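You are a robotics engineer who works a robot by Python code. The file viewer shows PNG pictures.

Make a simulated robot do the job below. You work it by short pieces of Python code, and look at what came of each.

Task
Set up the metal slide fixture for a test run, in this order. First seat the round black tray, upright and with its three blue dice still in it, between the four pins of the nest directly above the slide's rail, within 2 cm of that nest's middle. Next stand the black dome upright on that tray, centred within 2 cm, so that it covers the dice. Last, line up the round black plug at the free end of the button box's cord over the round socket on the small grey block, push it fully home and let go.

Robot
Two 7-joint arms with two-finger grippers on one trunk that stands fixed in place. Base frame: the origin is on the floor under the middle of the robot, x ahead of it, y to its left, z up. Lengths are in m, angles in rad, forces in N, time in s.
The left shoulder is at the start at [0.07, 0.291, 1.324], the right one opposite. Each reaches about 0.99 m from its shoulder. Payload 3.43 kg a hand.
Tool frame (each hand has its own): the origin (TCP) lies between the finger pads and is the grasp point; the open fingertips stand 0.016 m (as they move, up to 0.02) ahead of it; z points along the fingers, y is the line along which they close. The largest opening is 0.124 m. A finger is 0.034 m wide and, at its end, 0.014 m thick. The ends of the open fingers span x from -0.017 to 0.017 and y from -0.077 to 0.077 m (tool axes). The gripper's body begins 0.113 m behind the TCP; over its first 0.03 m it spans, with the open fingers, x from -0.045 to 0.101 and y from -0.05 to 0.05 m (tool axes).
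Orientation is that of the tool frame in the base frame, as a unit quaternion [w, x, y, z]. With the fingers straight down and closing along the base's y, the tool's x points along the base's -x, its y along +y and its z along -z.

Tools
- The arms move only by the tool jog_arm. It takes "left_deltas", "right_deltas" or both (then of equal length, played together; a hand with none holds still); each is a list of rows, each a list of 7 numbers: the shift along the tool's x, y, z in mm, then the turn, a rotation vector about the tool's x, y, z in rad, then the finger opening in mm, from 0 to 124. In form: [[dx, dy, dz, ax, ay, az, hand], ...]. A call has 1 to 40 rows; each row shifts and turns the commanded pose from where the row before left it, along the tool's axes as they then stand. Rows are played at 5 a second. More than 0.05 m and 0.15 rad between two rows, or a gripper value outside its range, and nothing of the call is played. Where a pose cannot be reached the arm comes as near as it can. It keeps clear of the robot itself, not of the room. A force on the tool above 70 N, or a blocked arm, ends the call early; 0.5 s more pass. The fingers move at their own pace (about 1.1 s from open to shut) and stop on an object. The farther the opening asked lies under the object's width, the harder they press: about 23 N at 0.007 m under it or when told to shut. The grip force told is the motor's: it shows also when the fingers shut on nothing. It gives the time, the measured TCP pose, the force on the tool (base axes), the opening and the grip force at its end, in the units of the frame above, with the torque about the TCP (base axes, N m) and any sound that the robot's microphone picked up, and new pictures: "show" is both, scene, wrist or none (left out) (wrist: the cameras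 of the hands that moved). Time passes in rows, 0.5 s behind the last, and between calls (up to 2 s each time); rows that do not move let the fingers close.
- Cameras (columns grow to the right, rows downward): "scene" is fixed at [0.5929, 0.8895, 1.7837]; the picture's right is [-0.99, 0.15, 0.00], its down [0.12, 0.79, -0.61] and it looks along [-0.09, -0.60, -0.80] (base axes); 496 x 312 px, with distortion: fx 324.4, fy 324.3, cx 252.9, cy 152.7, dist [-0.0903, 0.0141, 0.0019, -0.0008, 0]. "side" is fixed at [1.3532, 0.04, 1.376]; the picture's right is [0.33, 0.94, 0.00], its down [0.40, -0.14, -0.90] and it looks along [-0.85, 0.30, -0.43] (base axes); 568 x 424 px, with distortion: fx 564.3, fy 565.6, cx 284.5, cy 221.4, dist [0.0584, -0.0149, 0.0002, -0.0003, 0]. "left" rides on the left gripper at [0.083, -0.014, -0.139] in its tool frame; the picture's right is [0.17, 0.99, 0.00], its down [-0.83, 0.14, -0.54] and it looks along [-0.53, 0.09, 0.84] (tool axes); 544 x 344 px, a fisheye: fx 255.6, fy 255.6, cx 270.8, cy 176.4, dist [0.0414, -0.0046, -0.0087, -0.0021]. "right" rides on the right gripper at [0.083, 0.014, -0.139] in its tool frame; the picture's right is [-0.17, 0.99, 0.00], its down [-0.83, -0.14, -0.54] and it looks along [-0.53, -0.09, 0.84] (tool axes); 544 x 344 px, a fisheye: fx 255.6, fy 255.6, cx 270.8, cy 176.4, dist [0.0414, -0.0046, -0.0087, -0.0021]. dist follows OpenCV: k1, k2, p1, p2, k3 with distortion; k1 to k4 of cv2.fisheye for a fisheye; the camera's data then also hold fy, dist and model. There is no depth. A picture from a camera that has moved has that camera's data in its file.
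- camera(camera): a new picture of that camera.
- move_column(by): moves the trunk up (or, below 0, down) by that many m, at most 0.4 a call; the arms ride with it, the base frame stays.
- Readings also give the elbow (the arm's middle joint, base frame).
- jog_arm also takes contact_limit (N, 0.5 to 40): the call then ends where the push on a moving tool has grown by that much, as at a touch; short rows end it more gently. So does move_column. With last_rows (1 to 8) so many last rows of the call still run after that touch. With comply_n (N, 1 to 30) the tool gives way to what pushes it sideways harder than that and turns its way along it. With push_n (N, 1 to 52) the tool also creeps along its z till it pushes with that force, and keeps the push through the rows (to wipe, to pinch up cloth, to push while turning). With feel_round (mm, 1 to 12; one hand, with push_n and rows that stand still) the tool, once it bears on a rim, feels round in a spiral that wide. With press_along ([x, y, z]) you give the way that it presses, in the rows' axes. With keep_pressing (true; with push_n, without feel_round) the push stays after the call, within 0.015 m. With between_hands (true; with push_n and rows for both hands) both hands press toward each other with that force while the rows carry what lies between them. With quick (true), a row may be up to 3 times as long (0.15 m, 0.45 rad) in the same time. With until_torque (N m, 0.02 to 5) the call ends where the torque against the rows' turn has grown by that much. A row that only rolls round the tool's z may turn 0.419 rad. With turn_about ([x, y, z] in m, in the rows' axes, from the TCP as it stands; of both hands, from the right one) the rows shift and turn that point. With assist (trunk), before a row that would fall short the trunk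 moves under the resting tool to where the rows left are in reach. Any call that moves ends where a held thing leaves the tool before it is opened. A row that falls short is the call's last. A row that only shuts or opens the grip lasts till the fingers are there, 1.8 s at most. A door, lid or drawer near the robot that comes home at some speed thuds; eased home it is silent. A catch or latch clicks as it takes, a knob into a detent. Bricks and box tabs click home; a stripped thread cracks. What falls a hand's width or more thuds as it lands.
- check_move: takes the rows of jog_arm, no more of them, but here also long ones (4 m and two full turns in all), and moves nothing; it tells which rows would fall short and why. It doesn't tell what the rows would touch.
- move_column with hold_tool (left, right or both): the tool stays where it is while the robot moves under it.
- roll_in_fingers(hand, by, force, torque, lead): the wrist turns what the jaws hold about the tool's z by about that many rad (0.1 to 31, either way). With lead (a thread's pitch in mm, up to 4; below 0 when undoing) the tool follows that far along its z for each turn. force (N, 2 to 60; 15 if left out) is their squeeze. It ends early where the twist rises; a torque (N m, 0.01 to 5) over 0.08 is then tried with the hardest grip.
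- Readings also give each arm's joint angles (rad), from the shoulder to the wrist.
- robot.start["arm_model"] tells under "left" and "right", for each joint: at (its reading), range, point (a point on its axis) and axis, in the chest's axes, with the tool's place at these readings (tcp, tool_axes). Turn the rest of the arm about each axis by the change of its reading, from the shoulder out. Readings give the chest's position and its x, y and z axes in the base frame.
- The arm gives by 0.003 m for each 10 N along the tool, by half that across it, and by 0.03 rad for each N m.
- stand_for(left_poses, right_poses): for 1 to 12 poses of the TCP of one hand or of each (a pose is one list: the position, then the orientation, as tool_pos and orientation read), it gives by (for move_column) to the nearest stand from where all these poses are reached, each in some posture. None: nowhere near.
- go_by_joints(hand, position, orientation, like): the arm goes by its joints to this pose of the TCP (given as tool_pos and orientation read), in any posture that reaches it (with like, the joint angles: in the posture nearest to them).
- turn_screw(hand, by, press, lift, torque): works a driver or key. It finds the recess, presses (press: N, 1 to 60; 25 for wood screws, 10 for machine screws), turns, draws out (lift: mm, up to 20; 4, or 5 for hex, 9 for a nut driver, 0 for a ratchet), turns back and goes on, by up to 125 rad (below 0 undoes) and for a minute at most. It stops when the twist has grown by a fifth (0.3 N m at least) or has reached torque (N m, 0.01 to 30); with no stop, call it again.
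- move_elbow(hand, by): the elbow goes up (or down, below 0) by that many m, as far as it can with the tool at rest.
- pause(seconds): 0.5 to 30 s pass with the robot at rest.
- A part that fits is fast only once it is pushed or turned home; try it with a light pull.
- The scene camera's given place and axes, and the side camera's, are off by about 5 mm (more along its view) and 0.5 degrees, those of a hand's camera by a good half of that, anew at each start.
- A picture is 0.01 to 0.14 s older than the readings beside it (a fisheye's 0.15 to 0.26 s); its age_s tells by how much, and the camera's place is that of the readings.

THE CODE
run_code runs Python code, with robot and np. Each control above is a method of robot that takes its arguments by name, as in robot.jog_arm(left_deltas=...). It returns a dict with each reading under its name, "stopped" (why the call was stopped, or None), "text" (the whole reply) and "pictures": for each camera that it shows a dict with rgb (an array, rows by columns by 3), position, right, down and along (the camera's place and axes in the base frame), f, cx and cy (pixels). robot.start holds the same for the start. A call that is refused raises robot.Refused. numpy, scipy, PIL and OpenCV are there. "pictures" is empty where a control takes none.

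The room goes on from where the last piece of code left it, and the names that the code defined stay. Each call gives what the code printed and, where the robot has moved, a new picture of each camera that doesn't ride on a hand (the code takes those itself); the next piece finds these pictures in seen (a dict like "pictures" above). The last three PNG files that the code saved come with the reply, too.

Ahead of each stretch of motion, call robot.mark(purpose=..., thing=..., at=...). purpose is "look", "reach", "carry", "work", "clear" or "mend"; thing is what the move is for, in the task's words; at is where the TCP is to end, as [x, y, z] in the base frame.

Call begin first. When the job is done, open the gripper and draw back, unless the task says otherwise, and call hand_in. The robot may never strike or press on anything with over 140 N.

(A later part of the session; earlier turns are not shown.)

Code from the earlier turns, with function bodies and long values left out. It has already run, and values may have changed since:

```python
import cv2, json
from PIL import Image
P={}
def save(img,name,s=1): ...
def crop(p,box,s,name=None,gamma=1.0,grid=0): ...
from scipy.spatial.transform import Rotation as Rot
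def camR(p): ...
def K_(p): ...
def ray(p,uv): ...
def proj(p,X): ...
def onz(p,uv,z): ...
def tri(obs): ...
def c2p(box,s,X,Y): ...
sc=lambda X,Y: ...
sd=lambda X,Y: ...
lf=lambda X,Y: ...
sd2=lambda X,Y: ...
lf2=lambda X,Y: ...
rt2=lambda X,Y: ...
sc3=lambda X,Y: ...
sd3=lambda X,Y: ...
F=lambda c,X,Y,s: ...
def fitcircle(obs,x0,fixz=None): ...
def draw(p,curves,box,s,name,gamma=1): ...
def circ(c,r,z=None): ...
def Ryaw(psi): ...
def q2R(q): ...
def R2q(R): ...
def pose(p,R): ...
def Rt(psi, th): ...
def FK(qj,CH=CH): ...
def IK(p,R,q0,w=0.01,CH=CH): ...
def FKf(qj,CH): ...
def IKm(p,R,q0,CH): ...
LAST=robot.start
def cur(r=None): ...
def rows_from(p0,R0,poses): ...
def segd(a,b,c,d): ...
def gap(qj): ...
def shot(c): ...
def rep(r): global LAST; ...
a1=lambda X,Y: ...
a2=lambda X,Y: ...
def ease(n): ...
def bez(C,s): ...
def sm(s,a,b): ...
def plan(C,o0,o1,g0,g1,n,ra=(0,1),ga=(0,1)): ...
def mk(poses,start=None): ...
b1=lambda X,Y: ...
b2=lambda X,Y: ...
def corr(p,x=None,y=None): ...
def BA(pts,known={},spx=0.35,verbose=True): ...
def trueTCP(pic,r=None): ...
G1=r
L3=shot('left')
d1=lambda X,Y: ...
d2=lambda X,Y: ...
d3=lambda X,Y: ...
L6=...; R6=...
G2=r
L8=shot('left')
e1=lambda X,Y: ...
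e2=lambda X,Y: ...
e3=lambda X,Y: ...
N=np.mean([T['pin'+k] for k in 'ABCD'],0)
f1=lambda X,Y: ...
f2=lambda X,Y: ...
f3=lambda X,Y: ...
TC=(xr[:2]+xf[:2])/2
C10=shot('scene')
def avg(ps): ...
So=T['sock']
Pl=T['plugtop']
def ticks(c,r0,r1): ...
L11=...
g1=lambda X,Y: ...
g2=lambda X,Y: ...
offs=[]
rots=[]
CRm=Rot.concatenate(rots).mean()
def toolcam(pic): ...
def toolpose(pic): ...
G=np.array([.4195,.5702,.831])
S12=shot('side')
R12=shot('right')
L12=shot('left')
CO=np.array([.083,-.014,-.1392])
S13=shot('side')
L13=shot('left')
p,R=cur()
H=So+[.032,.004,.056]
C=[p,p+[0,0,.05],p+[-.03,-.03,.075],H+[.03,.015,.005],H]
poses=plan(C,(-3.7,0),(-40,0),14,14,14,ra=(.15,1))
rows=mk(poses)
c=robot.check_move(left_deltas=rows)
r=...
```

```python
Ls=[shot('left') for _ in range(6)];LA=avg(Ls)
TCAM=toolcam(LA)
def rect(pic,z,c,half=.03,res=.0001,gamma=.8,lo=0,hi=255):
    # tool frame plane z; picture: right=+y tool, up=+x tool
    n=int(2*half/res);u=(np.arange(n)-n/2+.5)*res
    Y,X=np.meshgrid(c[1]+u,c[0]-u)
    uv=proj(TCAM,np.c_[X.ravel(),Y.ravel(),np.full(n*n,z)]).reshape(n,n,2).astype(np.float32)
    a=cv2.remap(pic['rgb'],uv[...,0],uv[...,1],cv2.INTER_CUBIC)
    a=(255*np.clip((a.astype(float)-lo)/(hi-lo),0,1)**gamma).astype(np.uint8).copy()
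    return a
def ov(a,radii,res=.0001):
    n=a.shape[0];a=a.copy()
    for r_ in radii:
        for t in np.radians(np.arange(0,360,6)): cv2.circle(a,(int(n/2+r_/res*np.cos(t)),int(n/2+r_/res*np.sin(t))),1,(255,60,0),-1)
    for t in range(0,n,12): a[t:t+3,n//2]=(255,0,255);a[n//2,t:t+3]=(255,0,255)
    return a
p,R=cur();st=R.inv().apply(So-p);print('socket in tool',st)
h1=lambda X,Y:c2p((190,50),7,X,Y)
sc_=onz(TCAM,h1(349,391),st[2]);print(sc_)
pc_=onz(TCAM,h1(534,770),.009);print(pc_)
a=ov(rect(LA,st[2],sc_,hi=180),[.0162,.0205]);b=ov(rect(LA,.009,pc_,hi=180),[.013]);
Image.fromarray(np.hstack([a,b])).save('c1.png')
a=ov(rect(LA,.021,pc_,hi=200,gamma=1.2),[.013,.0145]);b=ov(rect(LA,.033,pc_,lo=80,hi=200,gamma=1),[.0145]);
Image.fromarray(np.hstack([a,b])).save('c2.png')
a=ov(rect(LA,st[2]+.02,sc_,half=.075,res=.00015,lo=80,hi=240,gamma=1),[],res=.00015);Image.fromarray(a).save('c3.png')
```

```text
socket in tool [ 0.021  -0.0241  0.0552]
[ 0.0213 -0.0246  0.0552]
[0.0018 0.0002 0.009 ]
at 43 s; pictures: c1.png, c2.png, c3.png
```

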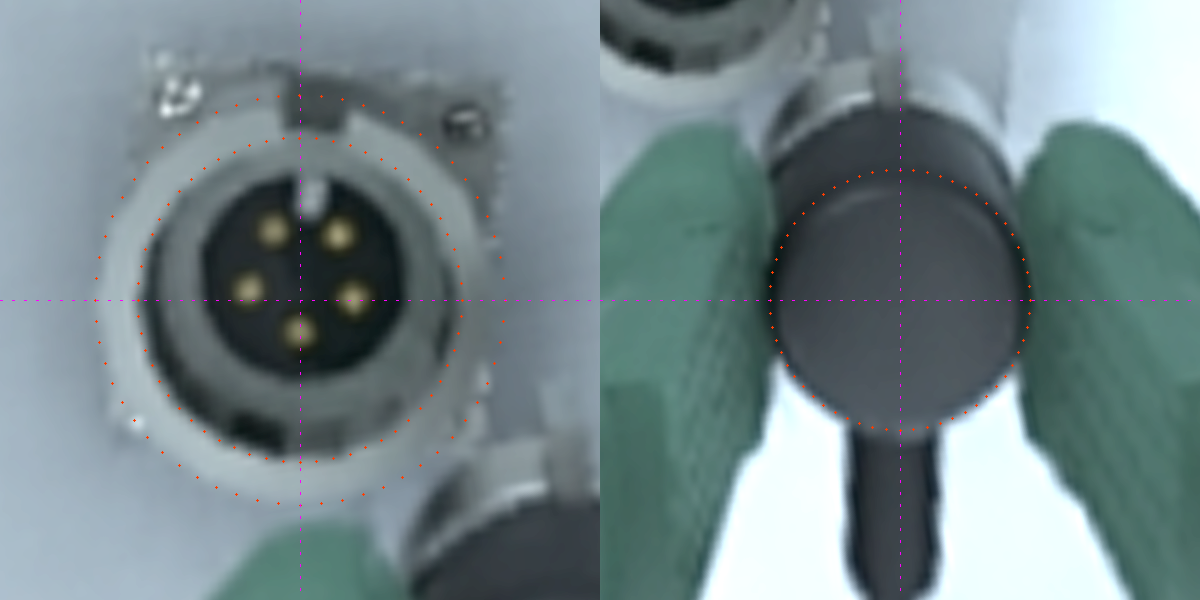

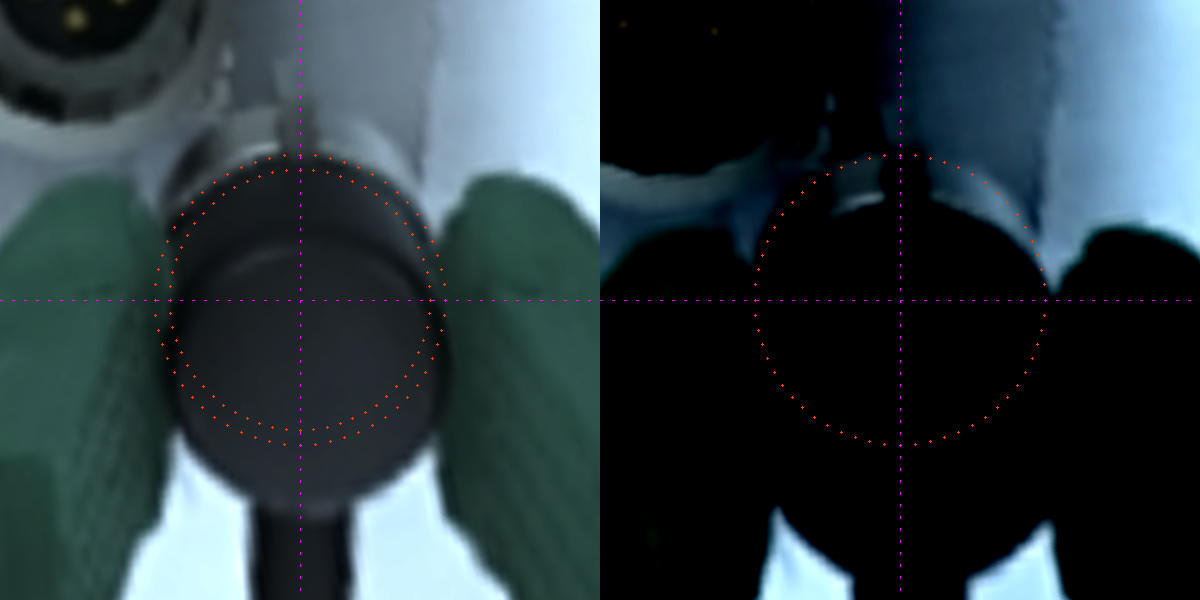

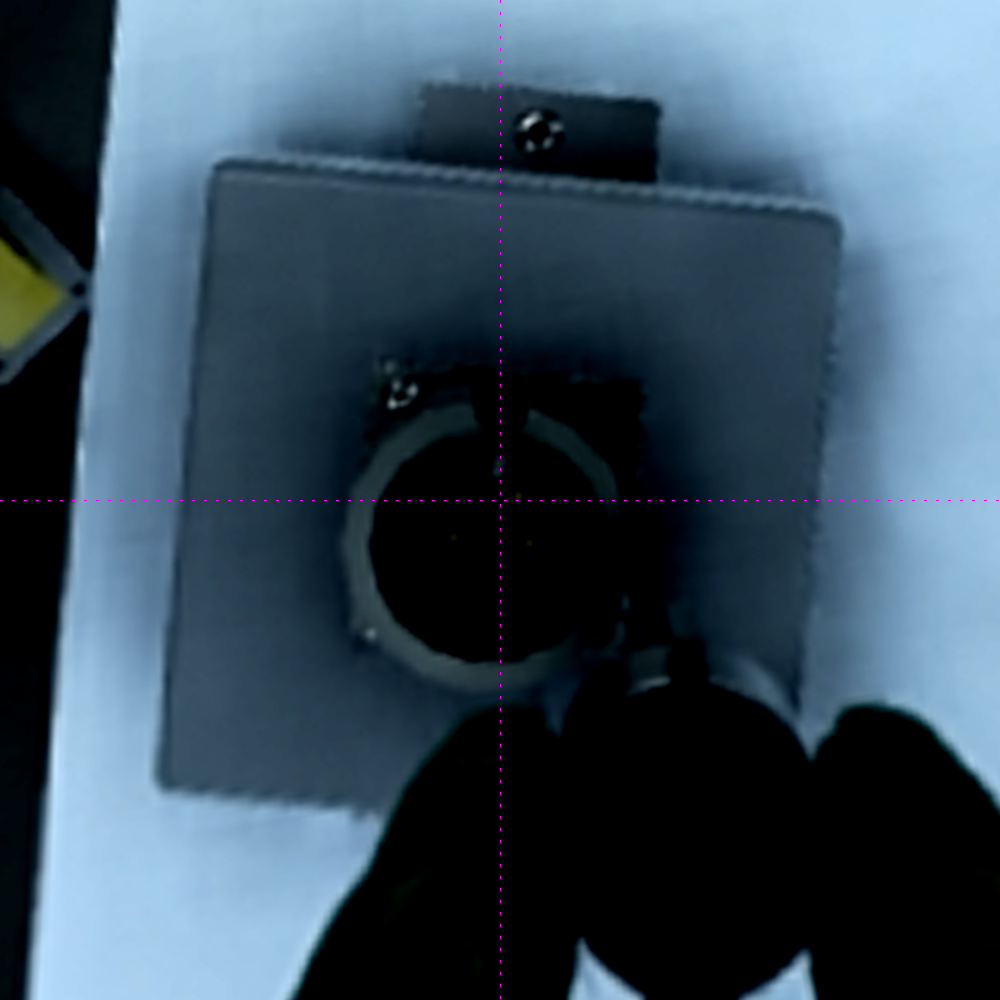

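```python
p,R=cur()
H=p+R.apply([.0200,-.0252,.018])
poses=plan([p,H+[.004,0,.012],H],(-39.77,0),(-44.7,0),14,14,7,ra=(0,.85))
robot.mark(purpose='carry',thing='round black plug',at=H.tolist())
r=robot.jog_arm(left_deltas=mk(poses));rep(r);H2=r
S15=shot('side');R15=shot('right');C15=shot('scene');L15=avg([shot('left') for _ in range(5)])
PB=np.array([.0016,.0002,.033])
a=ov(rect(L15,.037,PB,hi=200),[.0157,.020]);b=rect(L15,.037,PB,hi=200)
Image.fromarray(np.hstack([a,b])).save('c1.png')
draw(S15,[So,cur()[0]],(275,180,335,235),15,'c2.png',gamma=.8)
a=crop(C15,(230,145,300,215),8,gamma=.7);b=crop(C10,(230,145,300,215),8,gamma=.7);Image.fromarray(np.hstack([a,b])).save('c3.png')
```

```text
rows 7 max step 8.5 0.027
t 45.2 stopped None pos [0.2625 0.468  0.8803] yaw -44.67 lean 0.23 roll 0.09 F [1.1, 0.3, -1.1] T [0.03, 0.02, 0.05] w 0.026 g 23.5 q [1.838, 1.541, -1.932, 2.395, -1.192, -0.387, 1.569] chest [0.0516, -0.0002, 1.3318]
{"left joints allow a turn about the tool's z of": [4.538, -1.396]}
at 45 s; pictures: scene, side, c1.png, c2.png, c3.png
```

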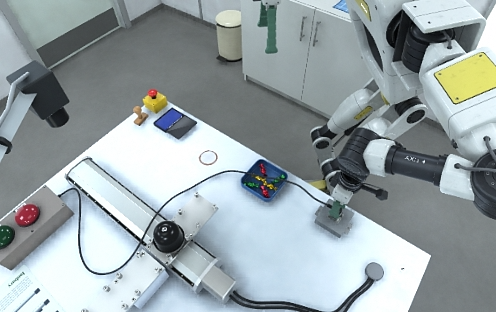

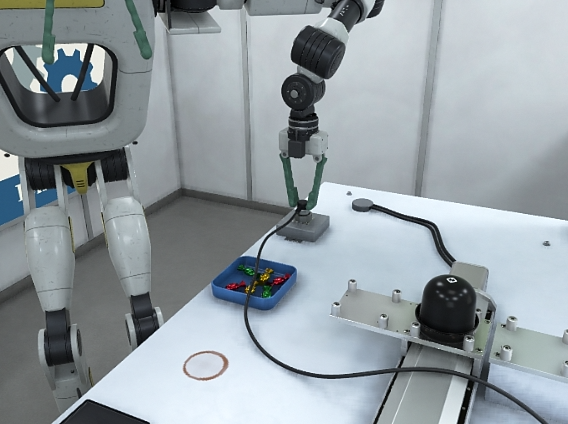

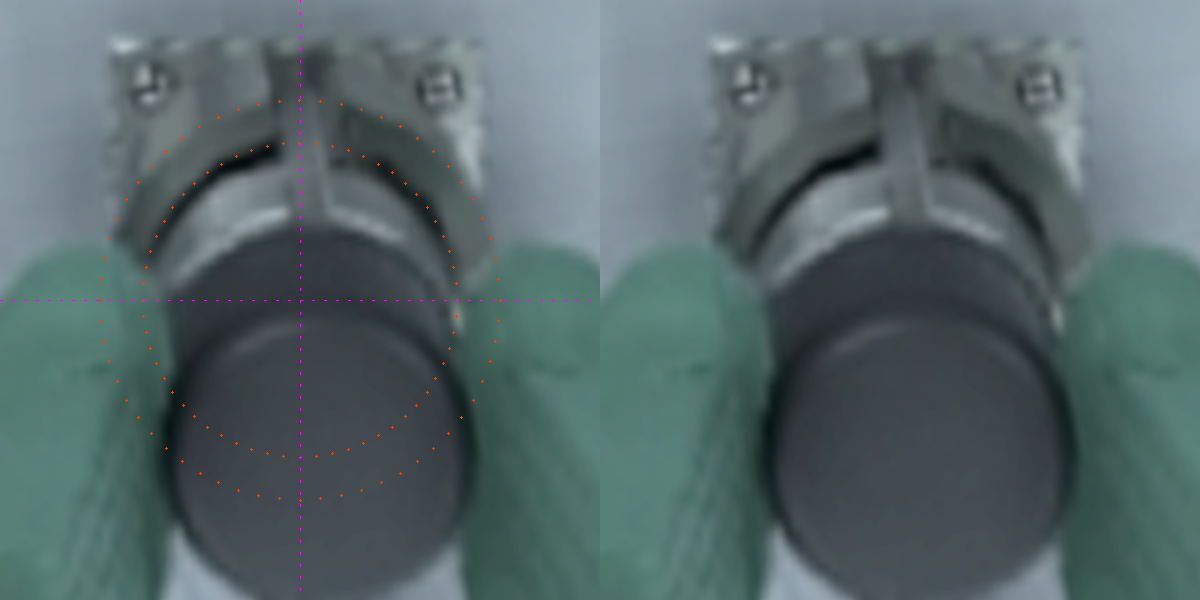

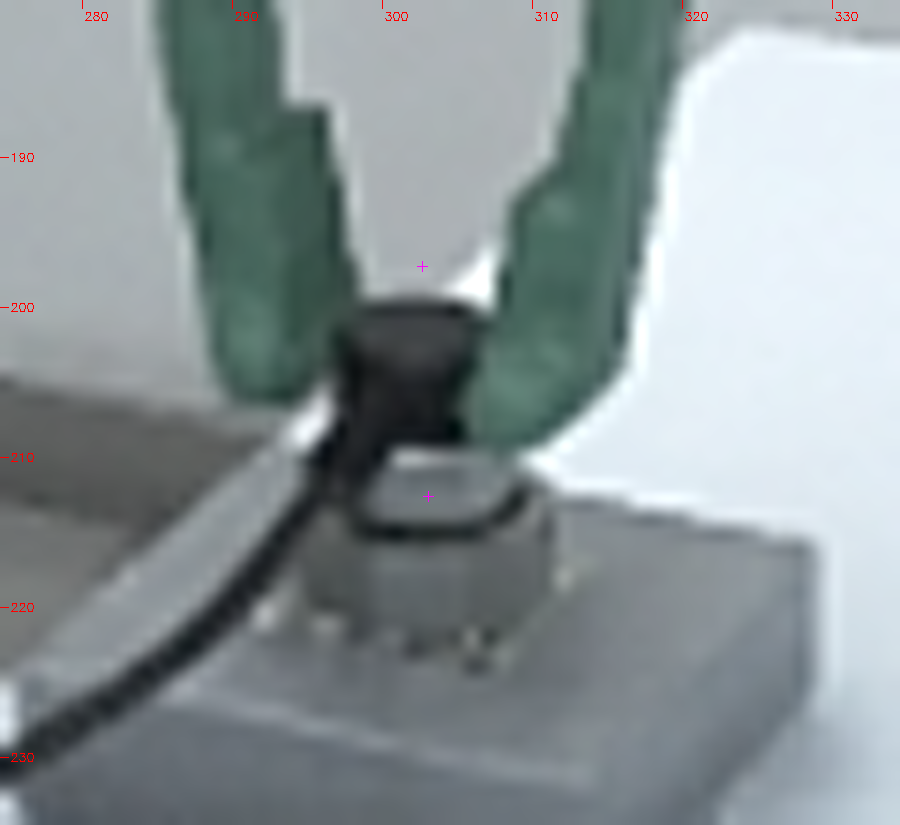

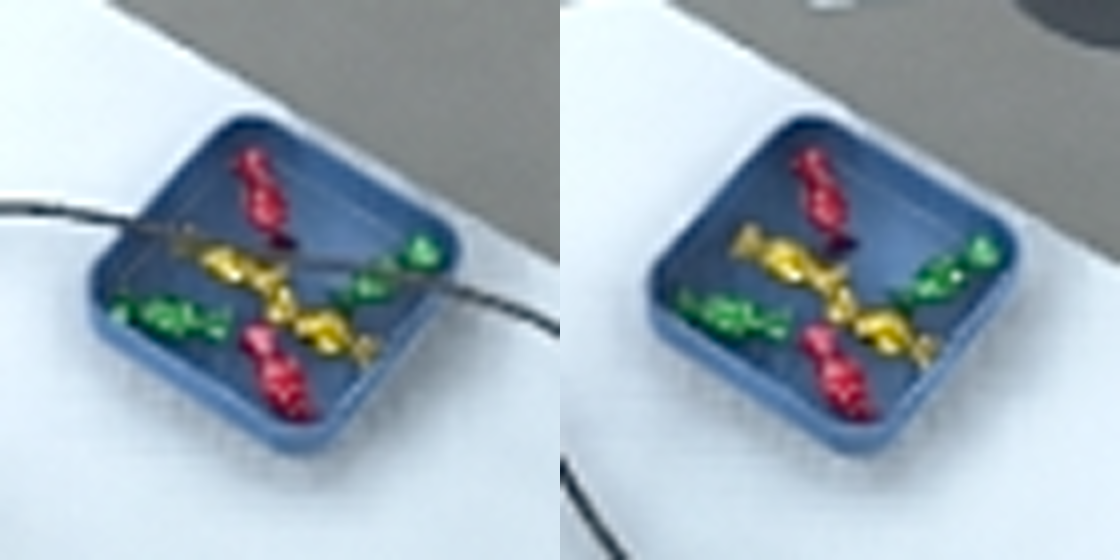

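```python
robot.mark(purpose='work',thing='round black plug into the round socket',at=[.2625,.468,.865])
r=robot.jog_arm(left_deltas=[[0,0,1.5,0,0,0,14]]*12,contact_limit=7);rep(r);print([l for l in r['text'].split('\n') if 'sound' in l.lower() or 'click' in l.lower() or 'heard' in l.lower()])
S16=shot('side');R16=shot('right');C16=shot('scene');L16=avg([shot('left') for _ in range(3)])
zt=cur()[0][2]-.8433
a=ov(rect(L16,zt,PB,hi=200),[.0157,.020]);b=rect(L16,zt,PB,hi=200)
Image.fromarray(np.hstack([a,b])).save('c1.png')
draw(S16,[So,cur()[0]],(275,180,335,235),15,'c2.png',gamma=.8);
```

```text
t 46.5 stopped stopped in row 4 (left hand): the force on the tool changed by as much as was asked; the commanded pose now lies on the row's line, as far along as the tool got pos [0.2636 0.4676 0.8764] yaw -44.67 lean 0.23 roll 0.09 F [0.7, 0.9, 0.7] T [-0.01, -0.01, 0.06] w 0.026 g 23.5 q [1.829, 1.534, -1.936, 2.388, -1.182, -0.394, 1.567] chest [0.0515, -0.0002, 1.3318]
{"left joints allow a turn about the tool's z of": [4.538, -1.396], 'stopped in row 4 (left hand)': "the force on the tool changed by as much as was asked; the commanded pose now lies on the row's line, as far along as the tool got"}
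[]
at 47 s; pictures: scene, side, c1.png, c2.png
```

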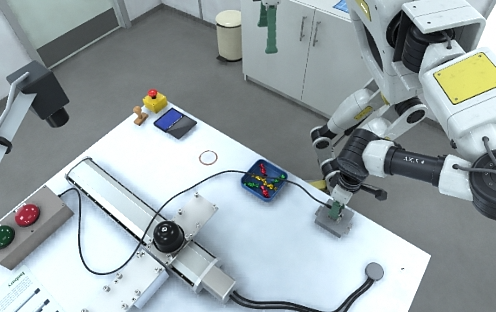

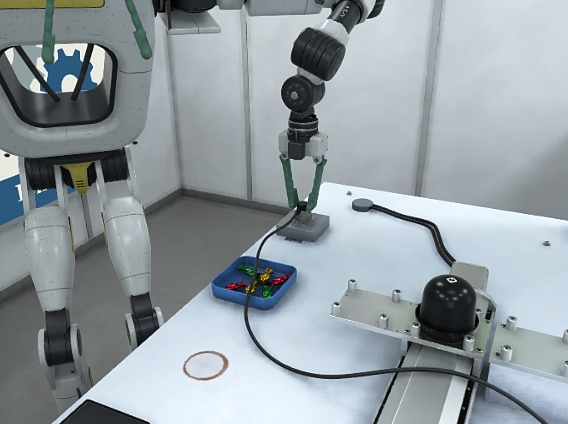

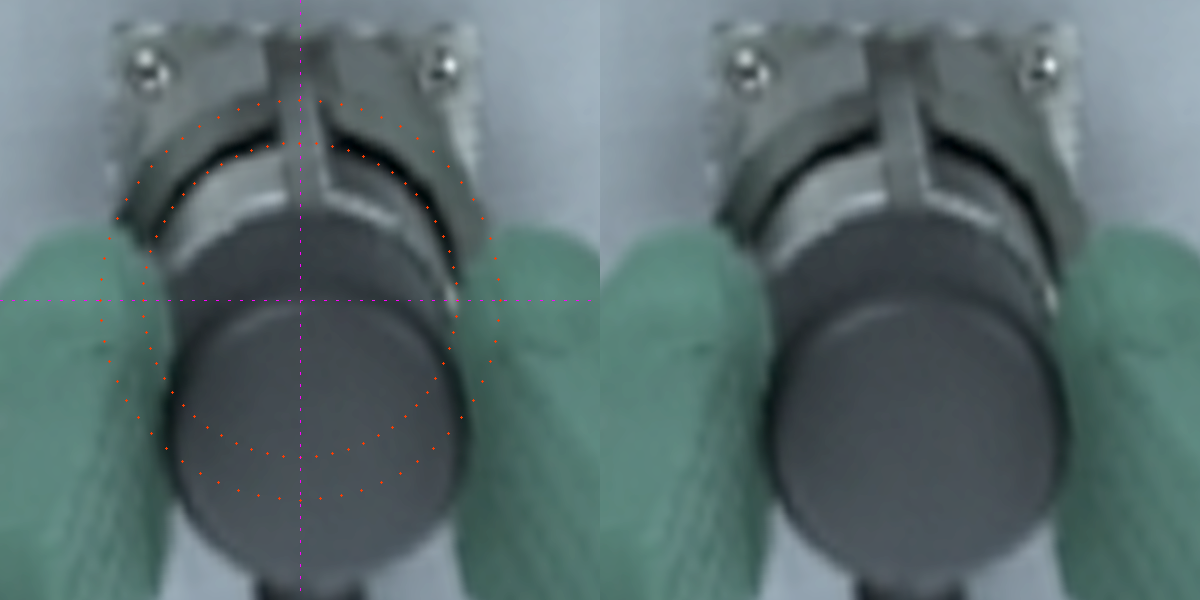

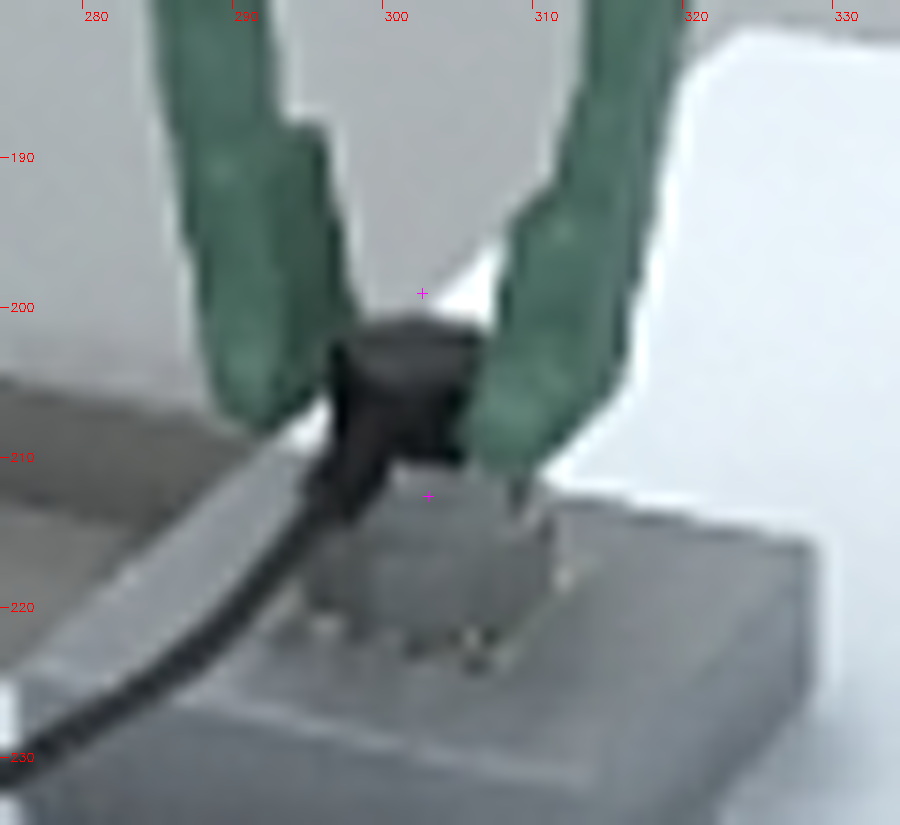

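```python
a=rect(L16,zt,PB,half=.024,res=.00005,hi=160,gamma=1);Image.fromarray(a).save('c1.png')
g=a.astype(float).mean(2)
from scipy.ndimage import map_coordinates
rr=np.arange(.012,.022,.0005)
print('   ',np.round(rr*1000,1))
for ang in [-65,-55,-45,-35,-25,-15,18,25,35,45,55,65,75]:
    v=0
    for da in (-2,0,2):
        t=np.radians(ang+da);v=v+map_coordinates(g,[480-rr/.00005*np.cos(t),480+rr/.00005*np.sin(t)],order=1)/3
    print(ang,v.round().astype(int))
```

```text
[12.  12.5 13.  13.5 14.  14.5 15.  15.5 16.  16.5 17.  17.5 18.  18.5
 19.  19.5 20.  20.5 21.  21.5]
-65 [133 137 114  88  74  64  50  32  26  33  40  42  45  45  42  45  63  96
 126 135]
-55 [154 143 129 118 107  92  67  39  25  34  53  62  63  57  53  51  57  73
  91 104]
-45 [152 153 155 155 154 138 104  60  24  22  47  77  90  86  80  77  74  81
  99 114]
-35 [155 156 159 163 169 165 139  89  38  23  50  83  98 100  99  97  96  98
 107 121]
-25 [149 147 148 151 154 147 125  75  24   5  22  55  78  91  93  92  92  92
  99 110]
-15 [140 139 142 146 147 140 107  62  28   9  15  34  59  74  75  71  70  68
  78  97]
18 [ 77  68  64  63  62  56  42  23   6   3  18  54  86  98 101  99  97  96
  95  98]
25 [ 83  64  63  69  72  65  45  22   6   7  26  58  90 105 104 103 103 102
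 102 103]
35 [110  84  75  81  87  83  66  33   6   4  30  65  91 101 101  99  99 100
  99  93]
45 [146 116  97  99 106  97  63  30  11  19  45  74  93  94  89  84  81  82
  94 116]
55 [ 96 107 109 108 106  89  61  28  11  25  57  77  84  84  83  81  84 101
 130 147]
65 [ 69  93 110 114 102  82  48  18  16  41  71  85  90  88  86  85  91 107
 124 135]
75 [ 67  58  66  84  99  85  53  30  37  62  78  86  88  92  97 103 110 114
 114 112]
at 47 s; pictures: c1.png
```

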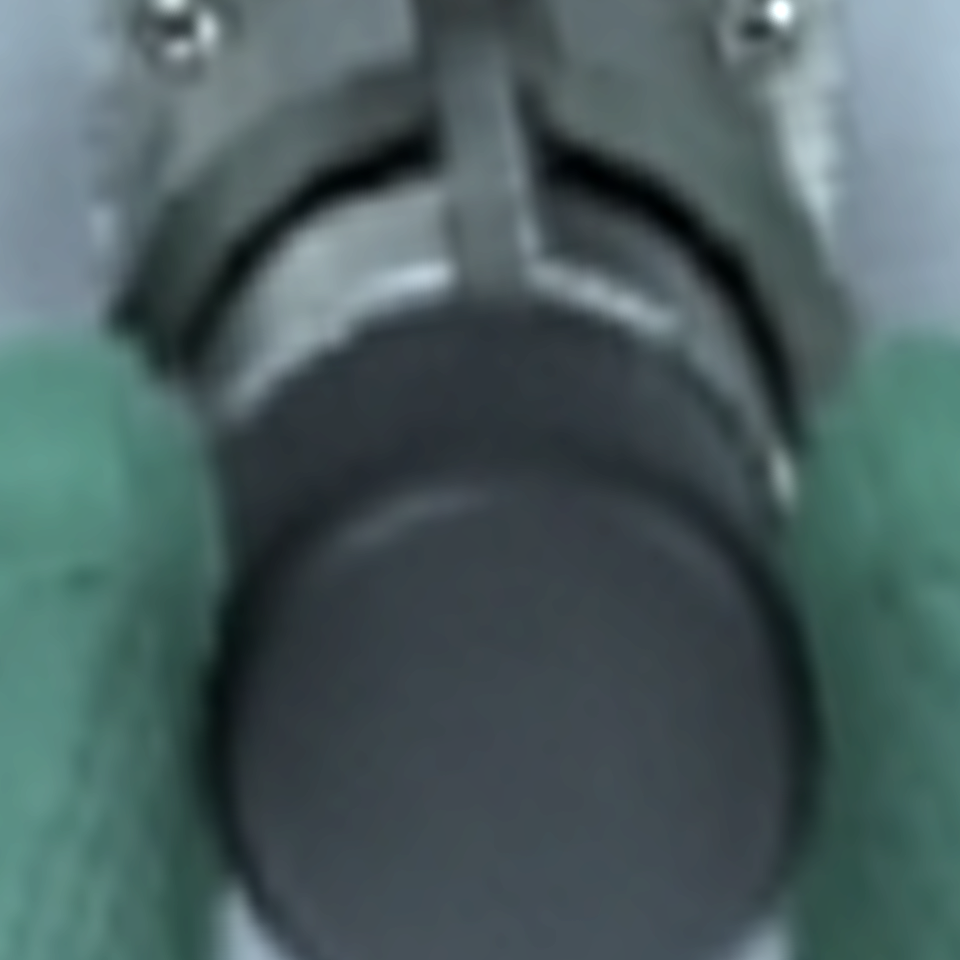

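```python
robot.mark(purpose='work',thing='round black plug into the round socket',at=[.2627,.4684,.865])
r=robot.jog_arm(left_deltas=[[1.2,-.1,0,0,0,0,14],[0,0,.7,0,0,0,14]]+[[0,0,1.5,0,0,0,14]]*10,contact_limit=8);rep(r)
S17=shot('side');R17=shot('right');C17=shot('scene');L17=avg([shot('left') for _ in range(3)])
zt=cur()[0][2]-.8433
a=ov(rect(L17,zt,PB,hi=200),[.0157,.020]);b=rect(L17,zt,PB,hi=200)
Image.fromarray(np.hstack([a,b])).save('c1.png')
draw(S17,[So,cur()[0]],(275,180,335,235),15,'c2.png',gamma=.8);
```

```text
t 49.0 stopped stopped in row 10 (left hand): the force on the tool changed by as much as was asked; the commanded pose now lies on the row's line, as far along as the tool got pos [0.2623 0.469  0.869 ] yaw -44.67 lean 0.16 roll 0.15 F [0.7, 0.1, -0.5] T [0.06, -0.01, 0.01] w 0.026 g 23.1 q [1.806, 1.531, -1.943, 2.372, -1.152, -0.41, 1.546] chest [0.0515, -0.0002, 1.3318]
{"left joints allow a turn about the tool's z of": [4.538, -1.396], 'heard': 'snap', 'stopped in row 10 (left hand)': "the force on the tool changed by as much as was asked; the commanded pose now lies on the row's line, as far along as the tool got"}
at 49 s; pictures: scene, side, c1.png, c2.png
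```

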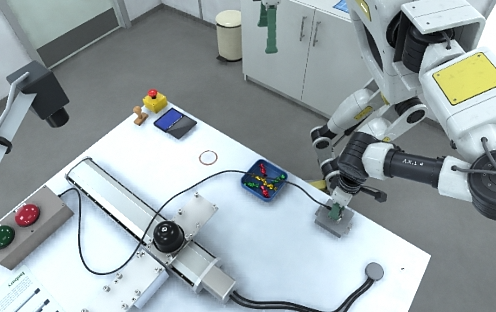

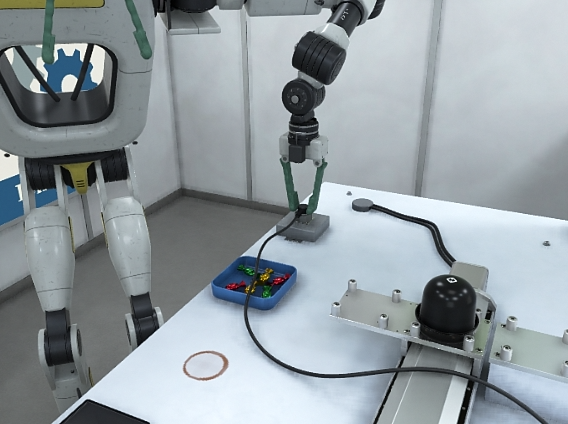

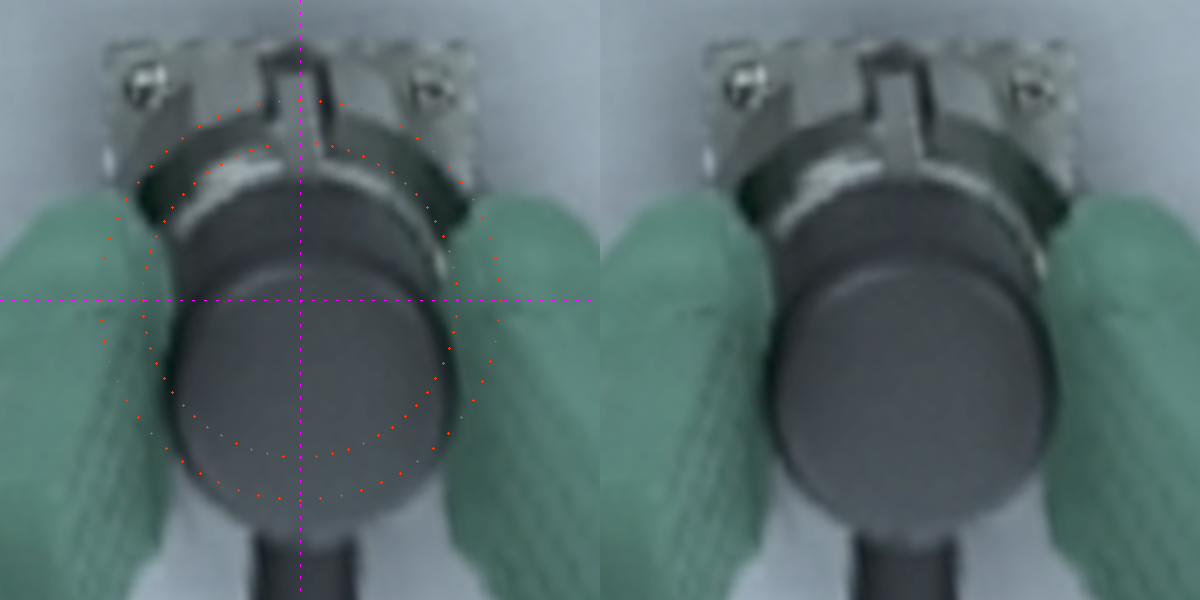

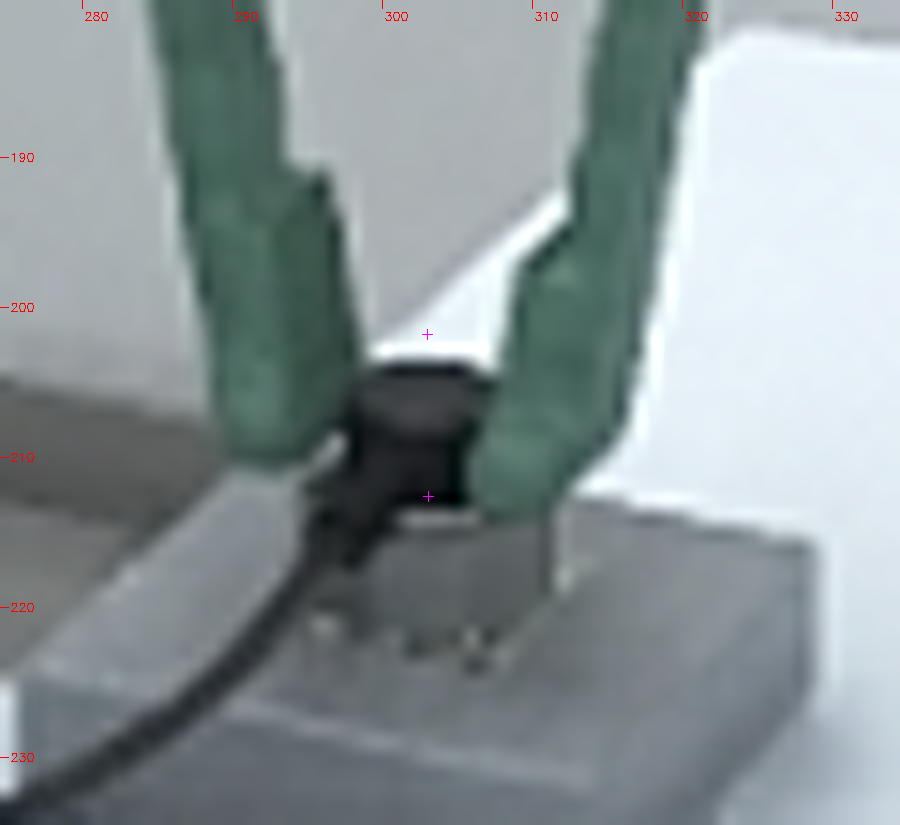

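```python
Z=[0,0,0,0,0,0,14]
robot.mark(purpose='work',thing='round black plug: press home and try with a light pull',at=[.2623,.469,.868])
r=robot.jog_arm(left_deltas=[[0,0,1.5,0,0,0,14]]*4+[Z]*2);rep(r)
L18=shot('left')
fz=r['left_mean force'][2]
back=min(6,max(0,fz+1)*.3)+1.2
print('back',back)
r=robot.jog_arm(left_deltas=[[0,0,-back/4,0,0,0,14]]*4+[Z]*2);rep(r)
L19=shot('left')
Image.fromarray(np.hstack([rect(l,zt,PB,hi=200,half=.028,res=.00012) for l in (L17,L18,L19)])).save('c1.png')
```

```text
t 50.2 stopped None pos [0.2623 0.4689 0.869 ] yaw -44.67 lean 0.26 roll 0.19 F [2.0, 1.4, 15.2] T [0.03, 0.06, 0.03] w 0.026 g 23.1 q [1.803, 1.532, -1.941, 2.37, -1.15, -0.41, 1.541] chest [0.0505, -0.0024, 1.3316]
{'left_mean force': [0.59, 2.24, 15.52], 'right_mean force': [0.05, 0.14, 0.7], "left joints allow a turn about the tool's z of": [4.538, -1.396]}
back 6.156
t 51.5 stopped None pos [0.2623 0.469  0.869 ] yaw -44.67 lean 0.26 roll 0.19 F [2.4, 0.4, 0.3] T [0.02, -0.03, 0.01] w 0.026 g 22.0 q [1.801, 1.534, -1.937, 2.374, -1.15, -0.41, 1.543] chest [0.0511, 0.0002, 1.3315]
{'left_mean force': [2.07, -0.62, -0.63], 'right_mean force': [-0.14, 0.0, -0.14], "left joints allow a turn about the tool's z of": [4.538, -1.396]}
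at 52 s; pictures: scene, side, c1.png
```

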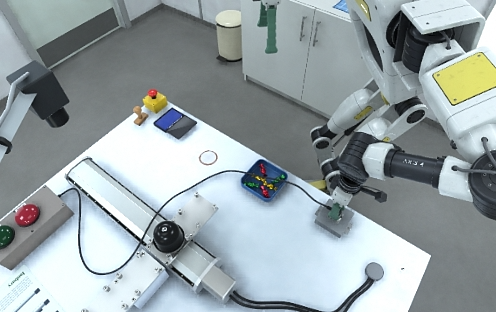

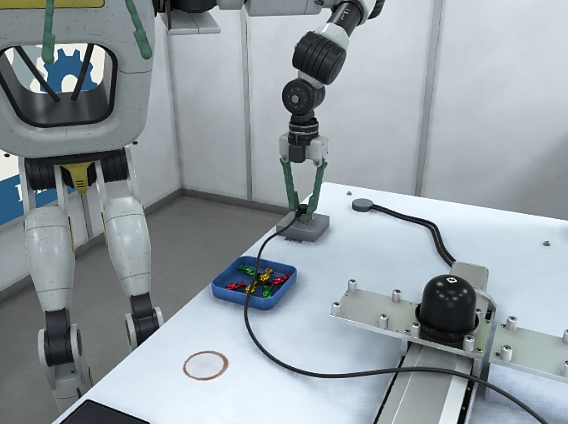

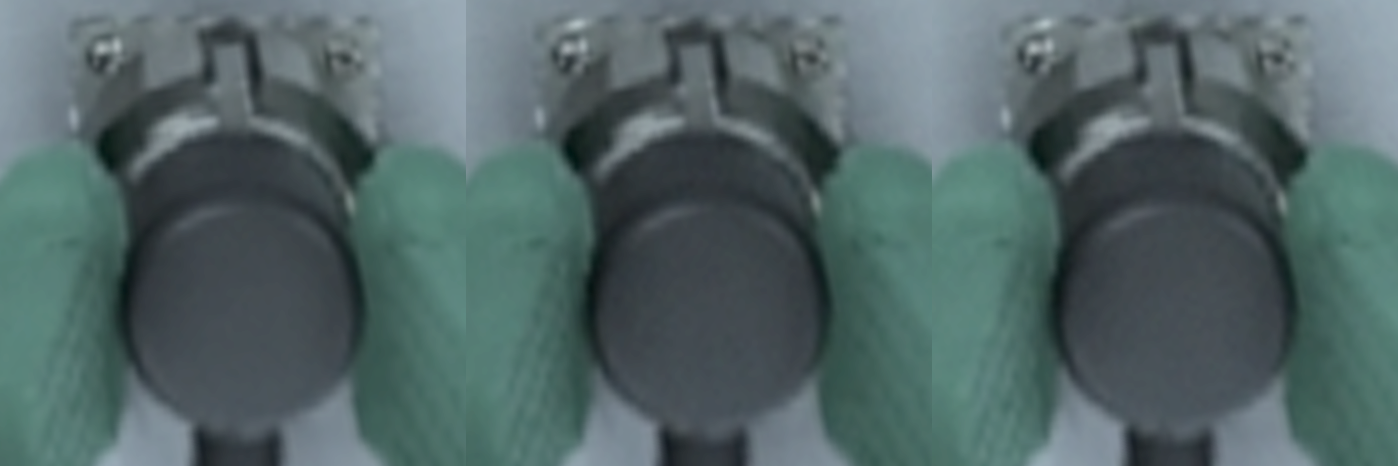

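```python
r=robot.jog_arm(left_deltas=[[0,0,-.8,0,0,0,14]]*2+[Z]*2);rep(r)
L20=shot('left')
Image.fromarray(np.hstack([rect(l,zt,PB,hi=200,half=.028,res=.00012) for l in (L18,L20)])).save('c1.png')
```

```text
t 52.4 stopped None pos [0.2623 0.4689 0.869 ] yaw -44.67 lean 0.26 roll 0.19 F [3.2, 1.5, -5.8] T [-0.01, -0.05, -0.01] w 0.026 g 22.9 q [1.801, 1.534, -1.937, 2.375, -1.152, -0.412, 1.545] chest [0.0513, 0.0007, 1.3315]
{'left_mean force': [3.44, 1.28, -5.76], 'right_mean force': [0.25, -0.17, -0.17], "left joints allow a turn about the tool's z of": [4.538, -1.396]}
at 52 s; pictures: scene, side, c1.png
```

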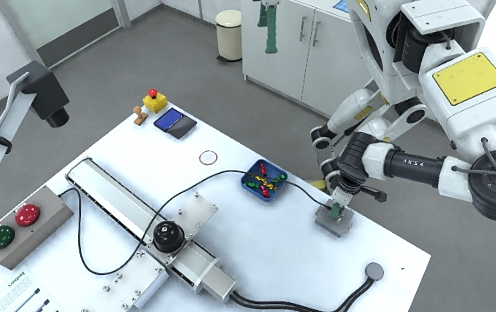

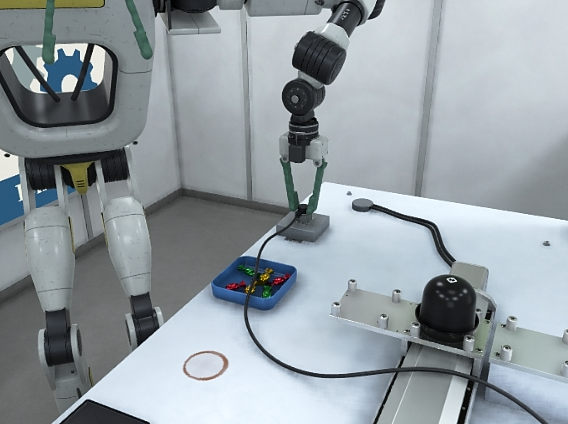

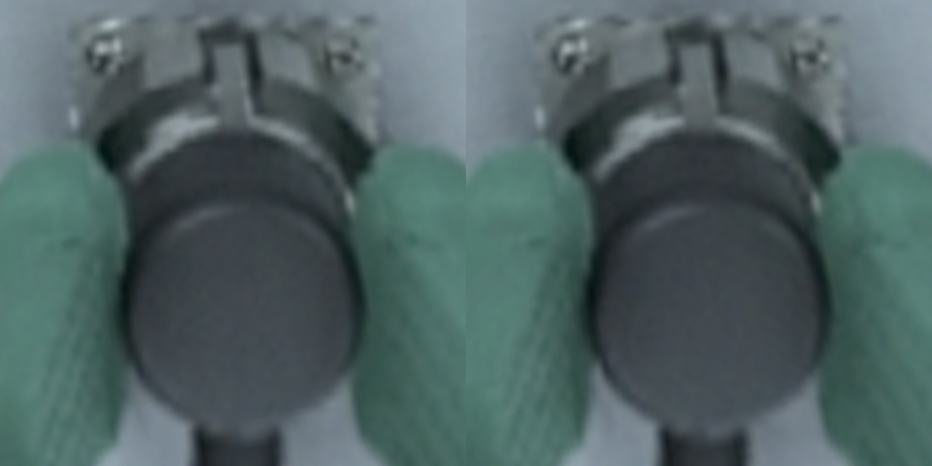

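```python
p,R=cur()
E=p+[.035,.035,.10]
p1=p-[0,0,.0016]
poses=[(p1,R,14),(p1,R,45),(p1,R,60),(p1,R,64)]+plan([p1,p1+[0,0,.06],E],(-44.67,0),(-44.67,0),64,100,8)
rows=mk(poses);c=robot.check_move(left_deltas=rows);print(c['text'])
if 'short' not in c['text']:
    robot.mark(purpose='clear',thing='round black plug',at=E.tolist())
    r=robot.jog_arm(left_deltas=rows);rep(r)
    S21=shot('side');C21=shot('scene');R21=shot('right');L21=shot('left')
    Image.fromarray(np.vstack([crop(P['scene'],(0,80,440,312),3),crop(C21,(0,80,440,312),3)])).save('c1.png')
    crop(S21,(190,150,540,400),4,'c2.png',gamma=.8)
    save(L21['rgb'],'c3.png',2.5)
    print(tri([(corr(S21),c2p((390,255),9,555,224)),(corr(C21),c2p((130,195),13,446,441))]),N,TC)
```

```text
rows 12 max step 22.4 0.004
every row is in reach
t 56.2 stopped None pos [0.299  0.5031 0.9708] yaw -44.67 lean 0.16 roll -0.15 F [0.5, -1.2, -0.1] T [0.0, 0.02, -0.02] w 0.0987 g 0.0 q [1.899, 1.611, -1.592, 2.379, -1.48, -0.086, 1.555] chest [0.0521, -0.0001, 1.3338]
{"left joints allow a turn about the tool's z of": [4.538, -1.396]}
(array([0.7771, 0.4937, 0.955 ]), [[-0.4, -0.2], [-0.1, 0.2]]) [0.7775 0.495  0.8913] [0.7772 0.4942]
at 56 s; pictures: scene, side, c1.png, c2.png, c3.png
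```

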